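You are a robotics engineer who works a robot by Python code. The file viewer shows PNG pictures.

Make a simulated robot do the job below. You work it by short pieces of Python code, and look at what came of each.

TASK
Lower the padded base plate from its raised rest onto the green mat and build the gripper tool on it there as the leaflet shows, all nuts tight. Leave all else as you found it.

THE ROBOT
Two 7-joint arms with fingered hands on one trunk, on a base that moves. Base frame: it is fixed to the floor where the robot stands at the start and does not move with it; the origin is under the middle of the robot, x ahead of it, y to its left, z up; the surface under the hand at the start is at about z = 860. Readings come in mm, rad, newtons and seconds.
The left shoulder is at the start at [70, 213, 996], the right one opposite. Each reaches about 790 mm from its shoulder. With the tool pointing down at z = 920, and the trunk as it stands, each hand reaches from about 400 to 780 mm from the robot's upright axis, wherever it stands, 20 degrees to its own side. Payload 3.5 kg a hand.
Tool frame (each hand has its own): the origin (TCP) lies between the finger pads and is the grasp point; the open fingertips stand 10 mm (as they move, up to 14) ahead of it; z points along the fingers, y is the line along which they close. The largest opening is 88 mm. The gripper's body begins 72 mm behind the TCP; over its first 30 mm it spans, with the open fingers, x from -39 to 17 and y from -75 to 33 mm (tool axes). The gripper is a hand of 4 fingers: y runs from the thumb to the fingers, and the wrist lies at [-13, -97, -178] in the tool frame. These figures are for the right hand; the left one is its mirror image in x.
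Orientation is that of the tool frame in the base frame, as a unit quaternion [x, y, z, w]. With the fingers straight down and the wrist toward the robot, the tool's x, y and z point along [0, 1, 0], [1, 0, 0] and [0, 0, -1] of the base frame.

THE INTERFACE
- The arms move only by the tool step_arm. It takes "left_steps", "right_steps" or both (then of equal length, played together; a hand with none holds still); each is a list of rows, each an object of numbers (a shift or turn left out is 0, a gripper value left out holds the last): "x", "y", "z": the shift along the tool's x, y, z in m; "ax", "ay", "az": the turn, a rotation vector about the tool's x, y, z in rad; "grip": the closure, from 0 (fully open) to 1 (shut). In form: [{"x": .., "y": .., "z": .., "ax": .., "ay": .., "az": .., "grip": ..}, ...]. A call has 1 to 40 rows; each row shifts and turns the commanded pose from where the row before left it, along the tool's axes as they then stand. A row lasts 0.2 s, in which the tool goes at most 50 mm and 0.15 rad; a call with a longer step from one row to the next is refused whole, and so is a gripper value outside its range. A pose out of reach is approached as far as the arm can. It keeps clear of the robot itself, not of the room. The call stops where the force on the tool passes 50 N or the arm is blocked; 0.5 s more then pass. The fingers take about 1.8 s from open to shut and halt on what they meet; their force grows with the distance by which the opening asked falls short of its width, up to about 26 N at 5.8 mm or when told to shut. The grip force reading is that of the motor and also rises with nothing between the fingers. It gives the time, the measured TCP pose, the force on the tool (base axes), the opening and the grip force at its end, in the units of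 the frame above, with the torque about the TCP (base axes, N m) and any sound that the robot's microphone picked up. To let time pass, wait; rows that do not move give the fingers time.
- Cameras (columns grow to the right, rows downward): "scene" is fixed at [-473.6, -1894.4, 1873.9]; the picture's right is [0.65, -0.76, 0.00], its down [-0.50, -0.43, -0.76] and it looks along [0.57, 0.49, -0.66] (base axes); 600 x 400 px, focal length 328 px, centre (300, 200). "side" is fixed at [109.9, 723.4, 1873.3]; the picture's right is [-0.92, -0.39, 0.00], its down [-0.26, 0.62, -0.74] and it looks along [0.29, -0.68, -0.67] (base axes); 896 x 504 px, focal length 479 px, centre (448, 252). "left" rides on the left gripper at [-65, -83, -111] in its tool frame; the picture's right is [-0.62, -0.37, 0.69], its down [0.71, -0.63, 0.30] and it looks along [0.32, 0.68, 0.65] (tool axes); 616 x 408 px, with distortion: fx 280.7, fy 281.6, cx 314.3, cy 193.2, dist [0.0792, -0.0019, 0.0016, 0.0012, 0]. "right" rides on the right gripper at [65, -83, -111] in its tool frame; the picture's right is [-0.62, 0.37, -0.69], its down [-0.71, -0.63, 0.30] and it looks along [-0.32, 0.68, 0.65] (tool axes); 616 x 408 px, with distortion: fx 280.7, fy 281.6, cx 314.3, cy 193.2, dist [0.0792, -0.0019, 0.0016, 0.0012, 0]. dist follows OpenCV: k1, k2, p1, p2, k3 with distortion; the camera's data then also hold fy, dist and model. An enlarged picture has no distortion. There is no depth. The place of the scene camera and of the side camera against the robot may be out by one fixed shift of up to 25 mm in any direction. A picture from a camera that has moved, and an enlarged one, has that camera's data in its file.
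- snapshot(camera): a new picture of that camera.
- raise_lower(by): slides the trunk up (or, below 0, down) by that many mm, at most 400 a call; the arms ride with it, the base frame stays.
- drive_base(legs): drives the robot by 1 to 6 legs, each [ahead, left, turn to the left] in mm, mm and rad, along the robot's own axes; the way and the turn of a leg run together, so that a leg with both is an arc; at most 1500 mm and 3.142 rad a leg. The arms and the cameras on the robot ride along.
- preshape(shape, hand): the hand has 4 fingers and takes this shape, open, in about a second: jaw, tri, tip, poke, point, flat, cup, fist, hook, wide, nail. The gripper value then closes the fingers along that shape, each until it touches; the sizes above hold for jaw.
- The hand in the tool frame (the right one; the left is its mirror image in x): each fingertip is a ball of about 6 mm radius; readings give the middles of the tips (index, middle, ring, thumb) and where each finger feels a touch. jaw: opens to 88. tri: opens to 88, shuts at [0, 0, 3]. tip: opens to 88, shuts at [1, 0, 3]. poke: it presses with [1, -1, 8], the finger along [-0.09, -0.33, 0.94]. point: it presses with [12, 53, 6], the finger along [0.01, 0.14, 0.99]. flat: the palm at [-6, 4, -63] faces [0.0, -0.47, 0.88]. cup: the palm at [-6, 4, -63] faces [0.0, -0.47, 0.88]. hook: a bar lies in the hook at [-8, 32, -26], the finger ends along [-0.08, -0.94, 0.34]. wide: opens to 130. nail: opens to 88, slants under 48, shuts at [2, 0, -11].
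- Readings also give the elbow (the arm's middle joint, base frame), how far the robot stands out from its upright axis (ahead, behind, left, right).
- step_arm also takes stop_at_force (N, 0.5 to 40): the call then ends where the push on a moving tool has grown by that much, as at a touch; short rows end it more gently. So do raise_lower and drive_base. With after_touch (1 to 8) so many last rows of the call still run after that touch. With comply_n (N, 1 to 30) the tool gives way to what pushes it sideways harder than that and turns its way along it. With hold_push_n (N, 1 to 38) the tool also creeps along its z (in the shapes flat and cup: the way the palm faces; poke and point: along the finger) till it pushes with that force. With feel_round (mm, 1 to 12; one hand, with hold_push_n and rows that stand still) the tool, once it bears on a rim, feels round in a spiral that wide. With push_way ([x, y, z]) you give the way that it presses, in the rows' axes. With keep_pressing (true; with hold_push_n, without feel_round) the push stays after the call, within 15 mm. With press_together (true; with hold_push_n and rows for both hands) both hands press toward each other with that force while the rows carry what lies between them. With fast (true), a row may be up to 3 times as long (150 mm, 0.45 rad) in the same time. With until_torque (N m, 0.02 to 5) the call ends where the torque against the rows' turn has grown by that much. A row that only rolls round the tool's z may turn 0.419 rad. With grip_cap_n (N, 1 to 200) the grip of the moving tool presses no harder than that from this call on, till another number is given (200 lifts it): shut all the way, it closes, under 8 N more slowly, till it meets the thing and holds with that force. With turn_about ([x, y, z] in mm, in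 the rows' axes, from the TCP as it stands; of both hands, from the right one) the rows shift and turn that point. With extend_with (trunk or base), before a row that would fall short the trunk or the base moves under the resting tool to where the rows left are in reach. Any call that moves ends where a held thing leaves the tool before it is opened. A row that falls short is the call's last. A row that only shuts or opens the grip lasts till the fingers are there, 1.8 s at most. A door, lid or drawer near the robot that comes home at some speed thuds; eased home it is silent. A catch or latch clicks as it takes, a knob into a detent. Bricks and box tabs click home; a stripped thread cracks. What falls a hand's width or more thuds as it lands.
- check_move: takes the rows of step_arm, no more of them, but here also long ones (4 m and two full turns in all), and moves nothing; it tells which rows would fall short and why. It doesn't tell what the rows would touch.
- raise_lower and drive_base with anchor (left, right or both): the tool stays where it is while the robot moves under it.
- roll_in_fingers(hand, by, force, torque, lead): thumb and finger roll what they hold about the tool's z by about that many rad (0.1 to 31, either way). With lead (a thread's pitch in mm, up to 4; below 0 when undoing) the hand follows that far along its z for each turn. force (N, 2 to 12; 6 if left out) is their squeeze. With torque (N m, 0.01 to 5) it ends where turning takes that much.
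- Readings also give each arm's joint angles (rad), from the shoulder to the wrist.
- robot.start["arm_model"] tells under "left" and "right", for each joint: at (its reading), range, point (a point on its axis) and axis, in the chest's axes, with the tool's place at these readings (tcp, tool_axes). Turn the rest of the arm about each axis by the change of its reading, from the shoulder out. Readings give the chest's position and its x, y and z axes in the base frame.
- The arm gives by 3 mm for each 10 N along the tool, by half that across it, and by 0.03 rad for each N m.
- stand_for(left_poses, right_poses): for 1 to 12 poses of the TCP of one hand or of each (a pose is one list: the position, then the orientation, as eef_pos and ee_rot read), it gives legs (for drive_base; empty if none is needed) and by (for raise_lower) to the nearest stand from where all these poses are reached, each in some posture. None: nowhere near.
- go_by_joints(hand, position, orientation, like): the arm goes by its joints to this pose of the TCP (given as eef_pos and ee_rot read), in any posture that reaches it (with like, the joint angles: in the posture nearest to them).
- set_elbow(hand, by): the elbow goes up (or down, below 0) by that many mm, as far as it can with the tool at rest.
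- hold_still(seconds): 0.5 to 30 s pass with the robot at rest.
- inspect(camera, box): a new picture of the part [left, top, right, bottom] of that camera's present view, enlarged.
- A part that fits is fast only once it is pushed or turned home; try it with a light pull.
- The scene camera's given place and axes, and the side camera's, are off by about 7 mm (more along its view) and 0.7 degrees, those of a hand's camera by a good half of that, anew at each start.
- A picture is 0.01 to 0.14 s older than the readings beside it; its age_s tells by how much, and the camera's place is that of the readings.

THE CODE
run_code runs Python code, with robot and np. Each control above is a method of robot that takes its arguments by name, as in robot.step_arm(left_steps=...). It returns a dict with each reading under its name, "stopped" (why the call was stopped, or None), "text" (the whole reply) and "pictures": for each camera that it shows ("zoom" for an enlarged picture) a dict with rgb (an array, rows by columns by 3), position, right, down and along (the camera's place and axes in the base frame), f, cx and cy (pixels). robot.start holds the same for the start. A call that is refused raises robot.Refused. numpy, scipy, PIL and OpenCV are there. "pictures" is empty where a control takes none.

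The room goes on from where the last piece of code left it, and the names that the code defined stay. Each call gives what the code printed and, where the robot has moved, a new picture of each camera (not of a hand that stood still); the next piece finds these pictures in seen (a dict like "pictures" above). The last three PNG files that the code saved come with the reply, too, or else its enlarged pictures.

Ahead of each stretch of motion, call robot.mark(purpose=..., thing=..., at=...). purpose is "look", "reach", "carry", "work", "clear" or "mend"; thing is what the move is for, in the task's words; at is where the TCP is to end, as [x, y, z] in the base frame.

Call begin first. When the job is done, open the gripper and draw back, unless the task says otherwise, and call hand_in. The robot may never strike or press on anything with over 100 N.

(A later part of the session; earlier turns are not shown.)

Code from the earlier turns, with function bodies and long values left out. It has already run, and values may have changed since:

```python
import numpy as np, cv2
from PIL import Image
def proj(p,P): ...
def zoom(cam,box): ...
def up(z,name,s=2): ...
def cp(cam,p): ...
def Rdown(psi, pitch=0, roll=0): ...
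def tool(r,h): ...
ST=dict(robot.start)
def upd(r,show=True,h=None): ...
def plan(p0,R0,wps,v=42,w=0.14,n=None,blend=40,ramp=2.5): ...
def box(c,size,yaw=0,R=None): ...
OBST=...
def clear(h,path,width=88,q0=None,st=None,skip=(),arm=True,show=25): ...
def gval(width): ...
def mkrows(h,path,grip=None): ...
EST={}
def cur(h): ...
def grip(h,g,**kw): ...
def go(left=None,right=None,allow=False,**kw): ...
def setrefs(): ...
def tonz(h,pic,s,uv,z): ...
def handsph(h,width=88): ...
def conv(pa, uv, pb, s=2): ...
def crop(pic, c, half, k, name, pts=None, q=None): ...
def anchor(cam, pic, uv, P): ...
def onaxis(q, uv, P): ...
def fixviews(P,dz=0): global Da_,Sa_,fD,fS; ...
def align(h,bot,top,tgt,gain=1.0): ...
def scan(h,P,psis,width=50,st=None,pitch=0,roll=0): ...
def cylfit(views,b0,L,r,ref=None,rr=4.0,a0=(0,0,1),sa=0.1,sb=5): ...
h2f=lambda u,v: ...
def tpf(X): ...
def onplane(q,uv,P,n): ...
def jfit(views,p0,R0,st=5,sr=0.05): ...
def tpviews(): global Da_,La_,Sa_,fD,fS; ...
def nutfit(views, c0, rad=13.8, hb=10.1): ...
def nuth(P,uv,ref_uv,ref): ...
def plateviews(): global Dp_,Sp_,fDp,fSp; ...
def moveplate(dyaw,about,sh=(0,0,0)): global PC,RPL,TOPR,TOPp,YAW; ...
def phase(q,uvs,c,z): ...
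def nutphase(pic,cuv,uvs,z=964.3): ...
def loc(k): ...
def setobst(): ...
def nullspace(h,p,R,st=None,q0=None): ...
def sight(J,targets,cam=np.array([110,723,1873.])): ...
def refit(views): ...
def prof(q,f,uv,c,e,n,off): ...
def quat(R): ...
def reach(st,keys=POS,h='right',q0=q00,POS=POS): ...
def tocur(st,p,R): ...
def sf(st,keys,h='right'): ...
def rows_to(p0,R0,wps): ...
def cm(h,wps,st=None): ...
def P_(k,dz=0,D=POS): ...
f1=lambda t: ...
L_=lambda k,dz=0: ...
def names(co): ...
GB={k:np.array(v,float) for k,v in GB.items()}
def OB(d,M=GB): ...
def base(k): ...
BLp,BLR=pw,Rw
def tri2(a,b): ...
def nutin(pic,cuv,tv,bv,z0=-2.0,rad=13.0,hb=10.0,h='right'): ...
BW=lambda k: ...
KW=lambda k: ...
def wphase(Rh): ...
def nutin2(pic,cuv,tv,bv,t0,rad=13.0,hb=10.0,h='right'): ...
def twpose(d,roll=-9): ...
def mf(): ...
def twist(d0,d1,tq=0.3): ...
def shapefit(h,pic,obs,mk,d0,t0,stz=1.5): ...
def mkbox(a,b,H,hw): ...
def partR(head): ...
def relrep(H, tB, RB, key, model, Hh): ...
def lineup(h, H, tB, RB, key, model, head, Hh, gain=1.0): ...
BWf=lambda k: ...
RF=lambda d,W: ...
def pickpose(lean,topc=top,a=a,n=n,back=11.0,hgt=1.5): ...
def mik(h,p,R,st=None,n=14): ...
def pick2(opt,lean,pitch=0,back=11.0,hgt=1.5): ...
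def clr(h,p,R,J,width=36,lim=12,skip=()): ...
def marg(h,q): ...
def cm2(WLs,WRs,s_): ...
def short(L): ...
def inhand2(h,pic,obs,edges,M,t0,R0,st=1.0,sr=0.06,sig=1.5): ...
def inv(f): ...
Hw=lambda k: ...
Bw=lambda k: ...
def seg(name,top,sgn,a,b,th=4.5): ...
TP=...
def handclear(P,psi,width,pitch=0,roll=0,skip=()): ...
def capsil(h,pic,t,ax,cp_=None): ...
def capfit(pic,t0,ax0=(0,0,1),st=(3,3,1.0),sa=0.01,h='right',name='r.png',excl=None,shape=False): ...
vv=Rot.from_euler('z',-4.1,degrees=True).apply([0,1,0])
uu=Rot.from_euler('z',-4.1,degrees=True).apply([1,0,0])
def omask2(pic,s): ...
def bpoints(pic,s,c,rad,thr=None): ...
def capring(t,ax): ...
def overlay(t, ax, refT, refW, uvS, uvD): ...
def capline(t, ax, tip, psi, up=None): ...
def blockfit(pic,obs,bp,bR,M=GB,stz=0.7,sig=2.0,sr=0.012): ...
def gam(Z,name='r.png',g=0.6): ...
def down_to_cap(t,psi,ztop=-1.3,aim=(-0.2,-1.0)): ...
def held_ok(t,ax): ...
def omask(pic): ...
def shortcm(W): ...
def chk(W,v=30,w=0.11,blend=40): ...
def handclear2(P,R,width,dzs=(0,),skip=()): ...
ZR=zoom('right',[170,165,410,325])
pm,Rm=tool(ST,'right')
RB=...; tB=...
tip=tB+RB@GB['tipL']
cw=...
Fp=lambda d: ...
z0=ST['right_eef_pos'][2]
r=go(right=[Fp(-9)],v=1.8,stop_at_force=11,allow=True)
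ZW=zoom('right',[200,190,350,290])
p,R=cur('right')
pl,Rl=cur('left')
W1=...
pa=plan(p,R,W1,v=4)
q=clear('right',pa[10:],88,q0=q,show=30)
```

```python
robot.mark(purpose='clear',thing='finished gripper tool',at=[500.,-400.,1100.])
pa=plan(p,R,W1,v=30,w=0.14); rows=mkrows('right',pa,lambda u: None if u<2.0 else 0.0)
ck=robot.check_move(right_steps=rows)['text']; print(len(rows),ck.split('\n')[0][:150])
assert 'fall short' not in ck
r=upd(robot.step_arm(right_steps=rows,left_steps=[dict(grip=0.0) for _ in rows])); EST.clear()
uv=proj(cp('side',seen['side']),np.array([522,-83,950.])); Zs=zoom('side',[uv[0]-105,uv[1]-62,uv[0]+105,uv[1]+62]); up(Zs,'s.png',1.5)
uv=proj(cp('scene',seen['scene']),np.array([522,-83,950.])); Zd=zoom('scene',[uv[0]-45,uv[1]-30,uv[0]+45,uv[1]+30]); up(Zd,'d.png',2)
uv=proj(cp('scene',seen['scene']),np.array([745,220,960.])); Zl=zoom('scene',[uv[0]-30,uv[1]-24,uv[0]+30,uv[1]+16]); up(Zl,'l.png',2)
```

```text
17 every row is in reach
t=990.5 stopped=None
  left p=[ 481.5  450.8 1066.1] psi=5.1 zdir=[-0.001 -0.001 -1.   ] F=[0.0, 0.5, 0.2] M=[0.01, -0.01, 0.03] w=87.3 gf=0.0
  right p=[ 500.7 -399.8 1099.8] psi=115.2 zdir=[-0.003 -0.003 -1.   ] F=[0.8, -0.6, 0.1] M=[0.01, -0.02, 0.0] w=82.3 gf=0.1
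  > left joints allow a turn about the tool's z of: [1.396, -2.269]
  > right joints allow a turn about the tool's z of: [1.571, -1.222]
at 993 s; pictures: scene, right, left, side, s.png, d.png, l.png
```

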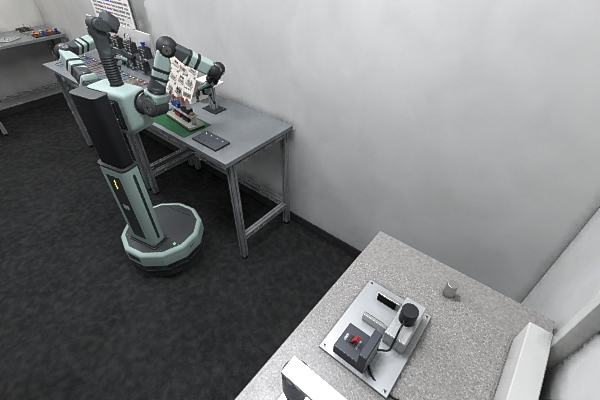

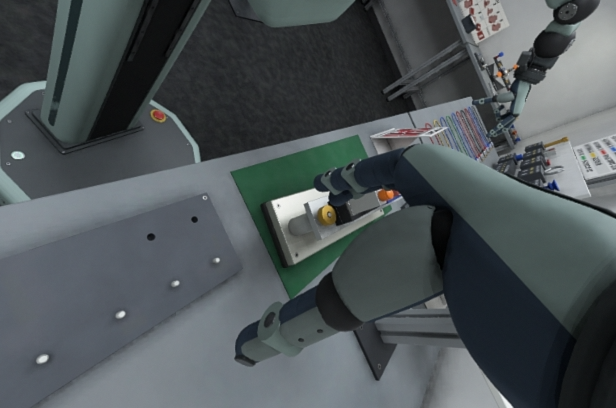

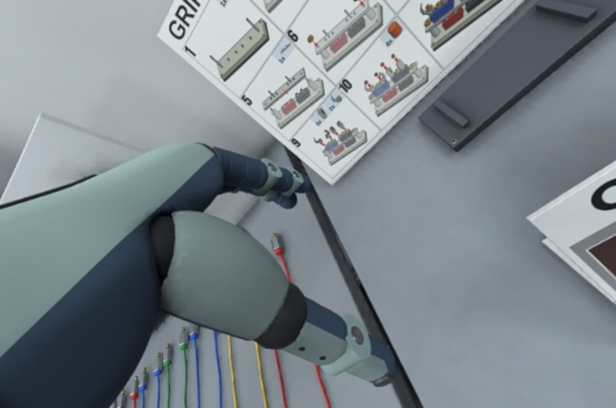

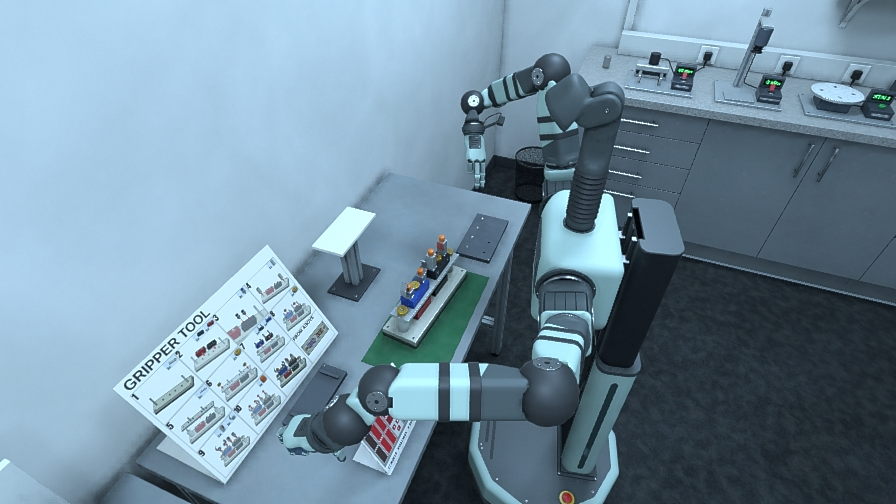

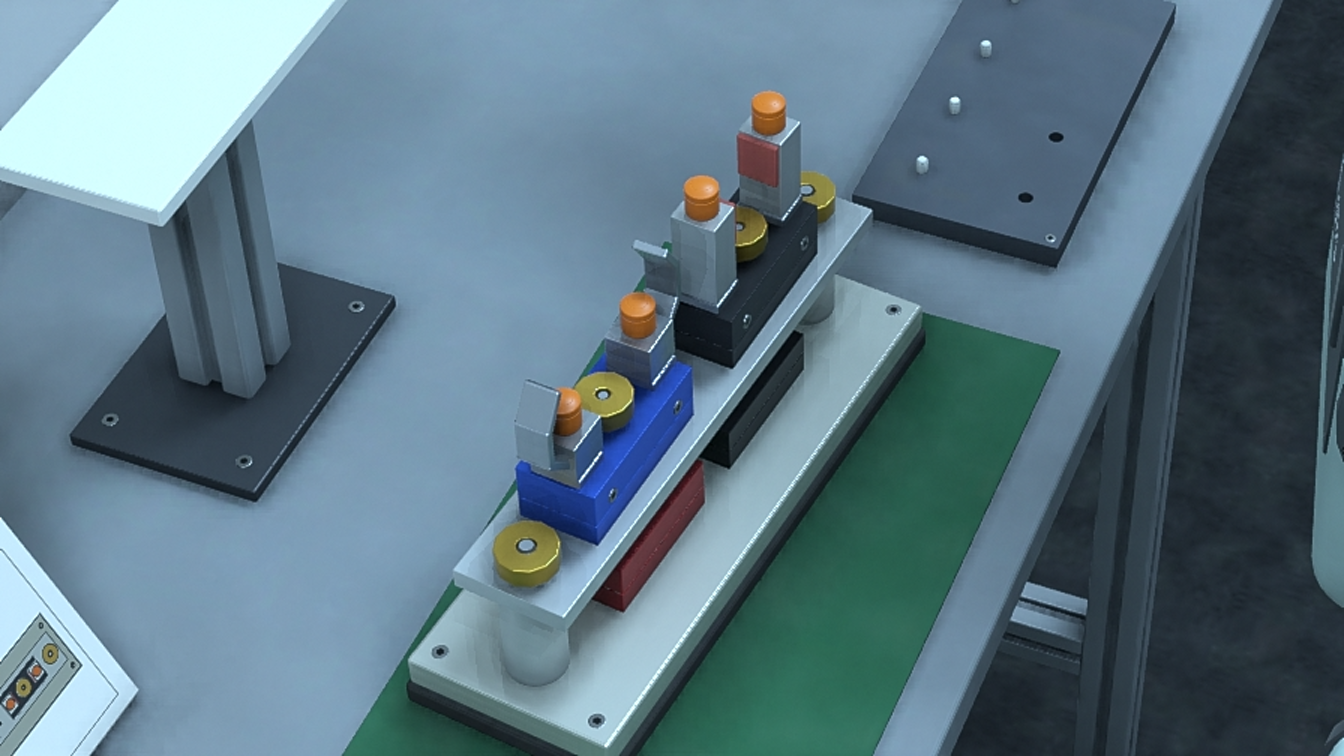

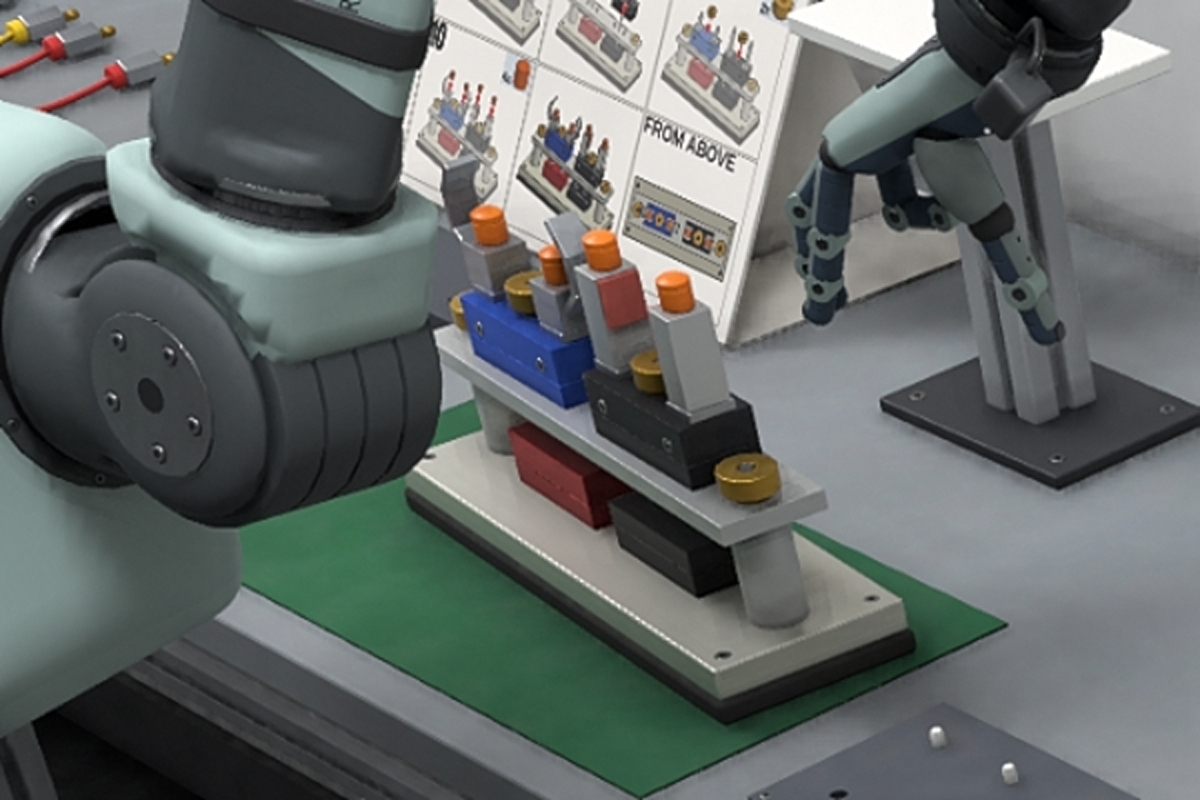

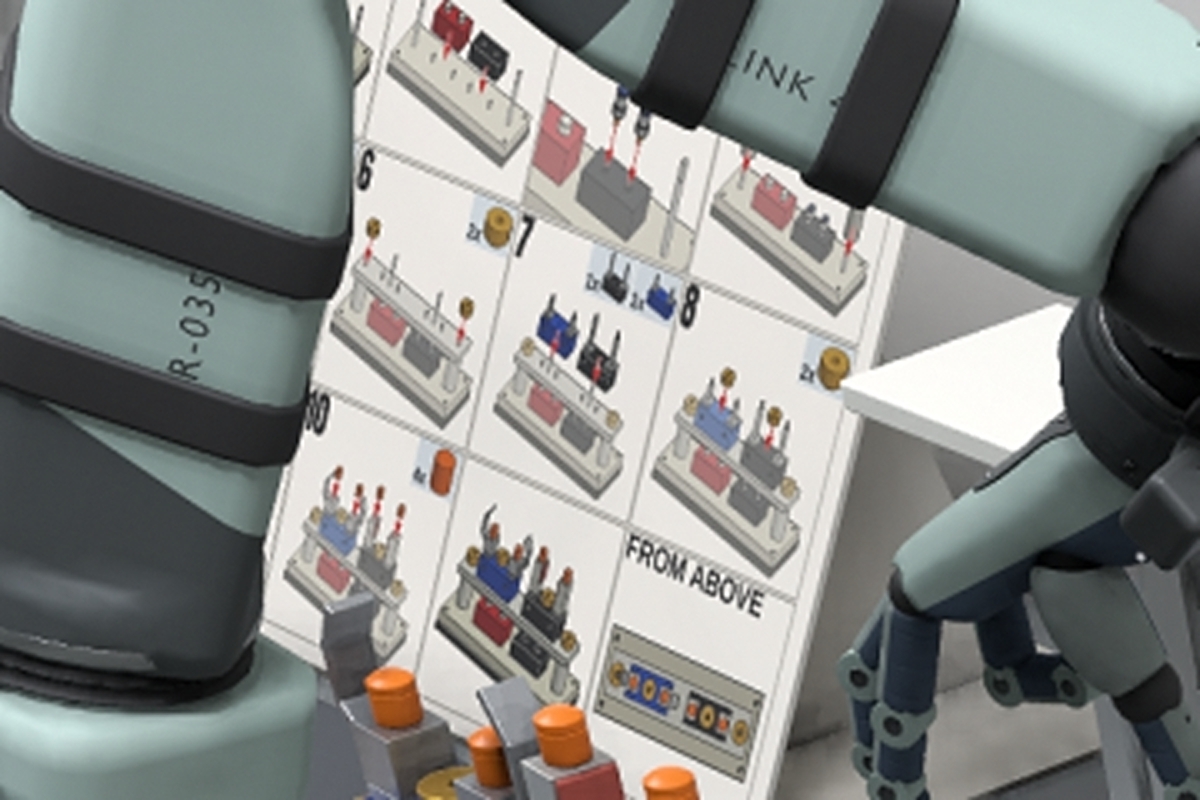

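```python
Za=zoom('side',[205,290,345,400]); up(Za,'l.png',1.6)
Zb=zoom('side',[270,160,560,400]); up(Zb,'s.png',1.6)
a=robot.start['pictures']['side']['rgb']; b=robot.snapshot(camera='side')['pictures']['side']['rgb']
im=np.hstack([a[150:504,100:560],b[150:504,100:560]]); Image.fromarray(cv2.resize(im,None,fx=1.7,fy=1.7,interpolation=cv2.INTER_CUBIC)).save('cmp.png')
```

```text
at 998 s; pictures: l.png, s.png, cmp.png
```

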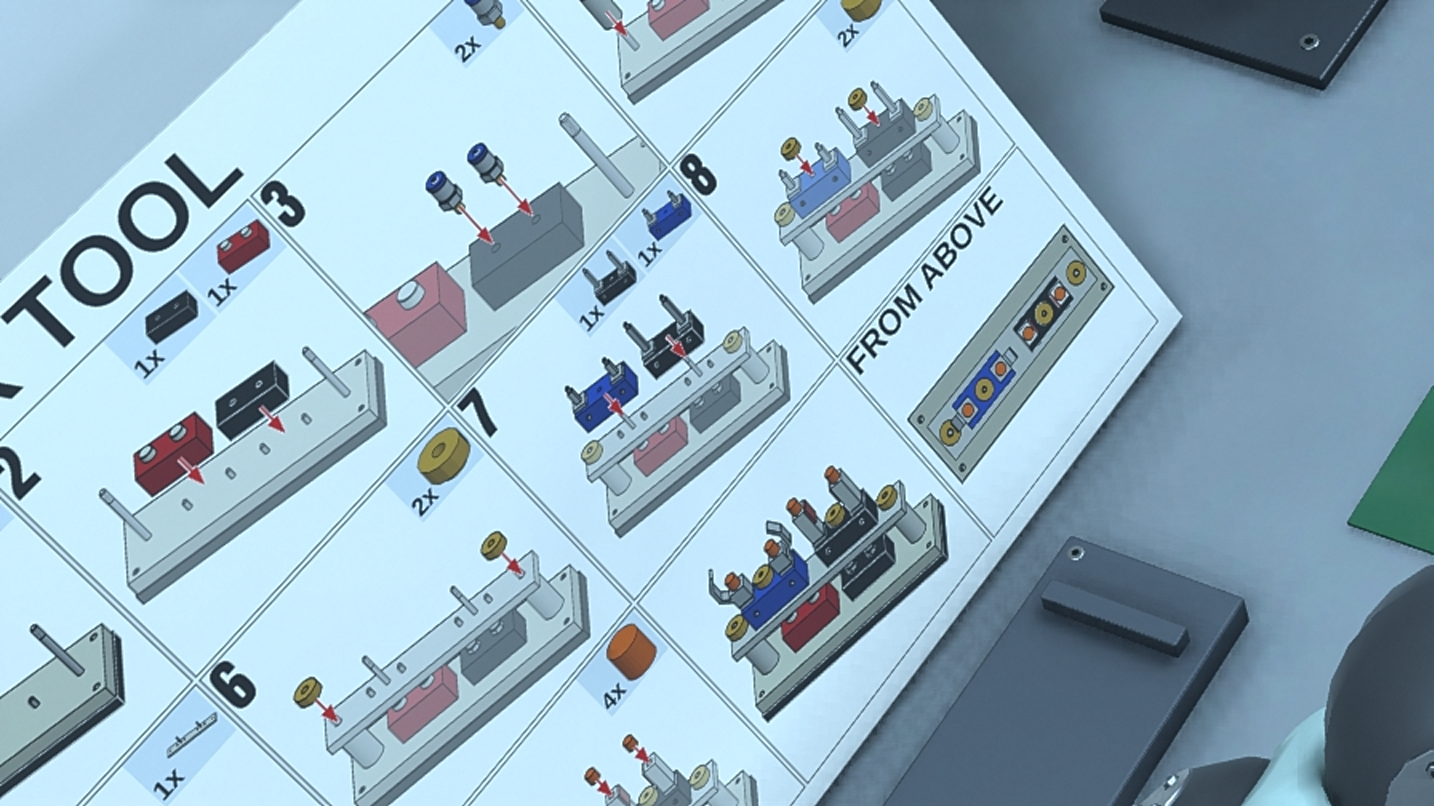

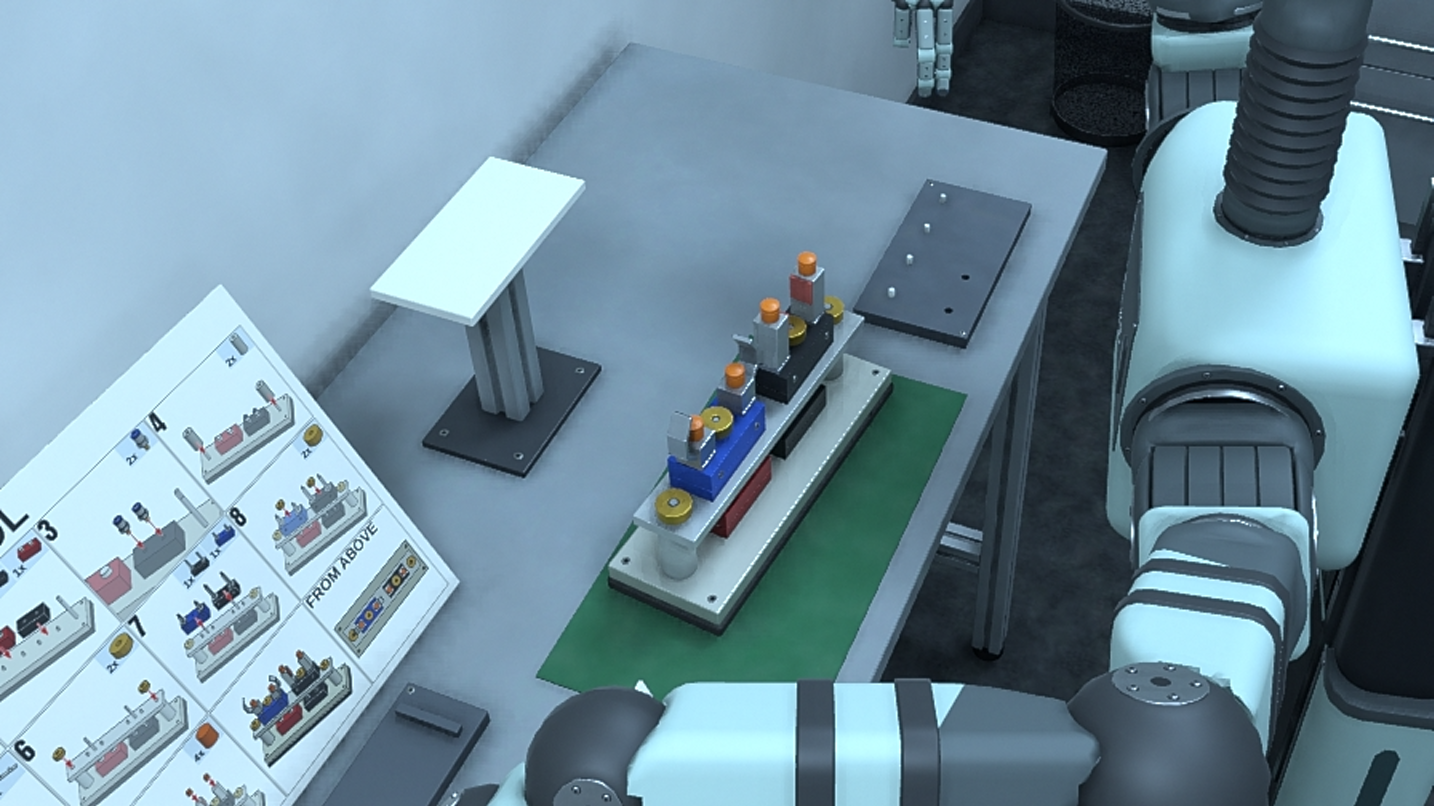

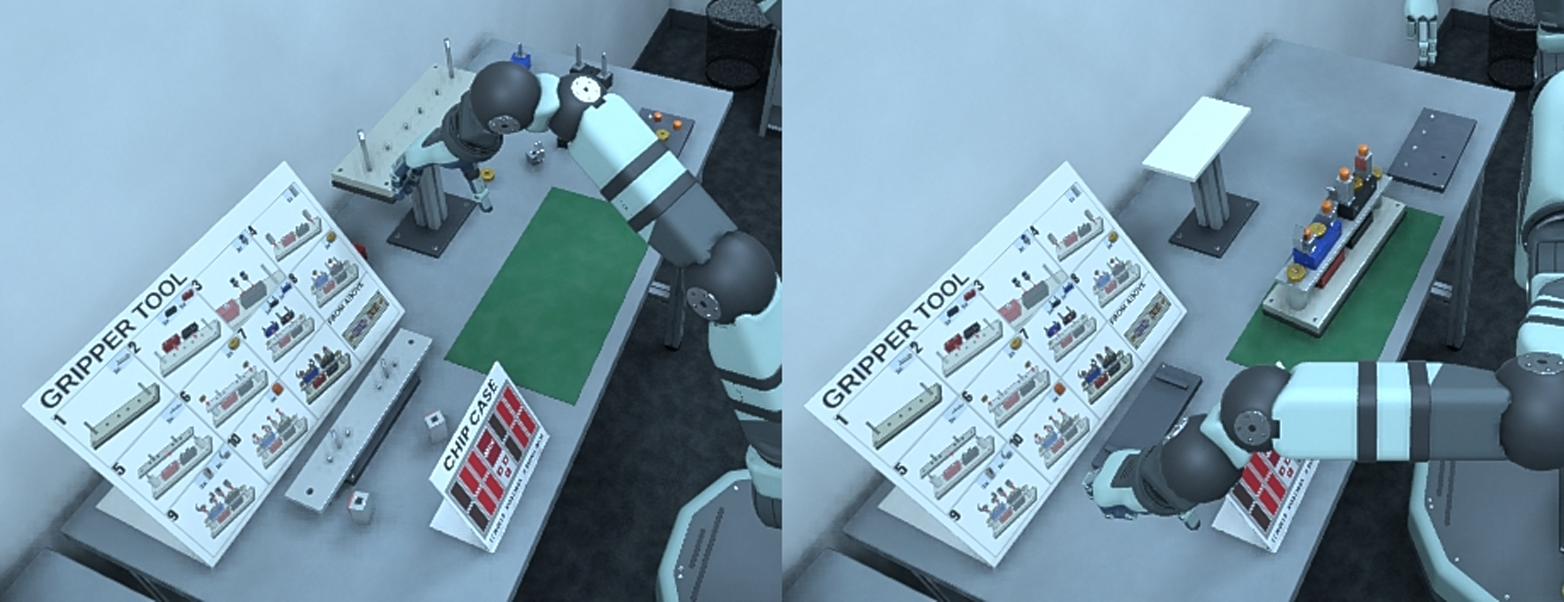

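Request:
hand_in()

```text
Handed in.
```

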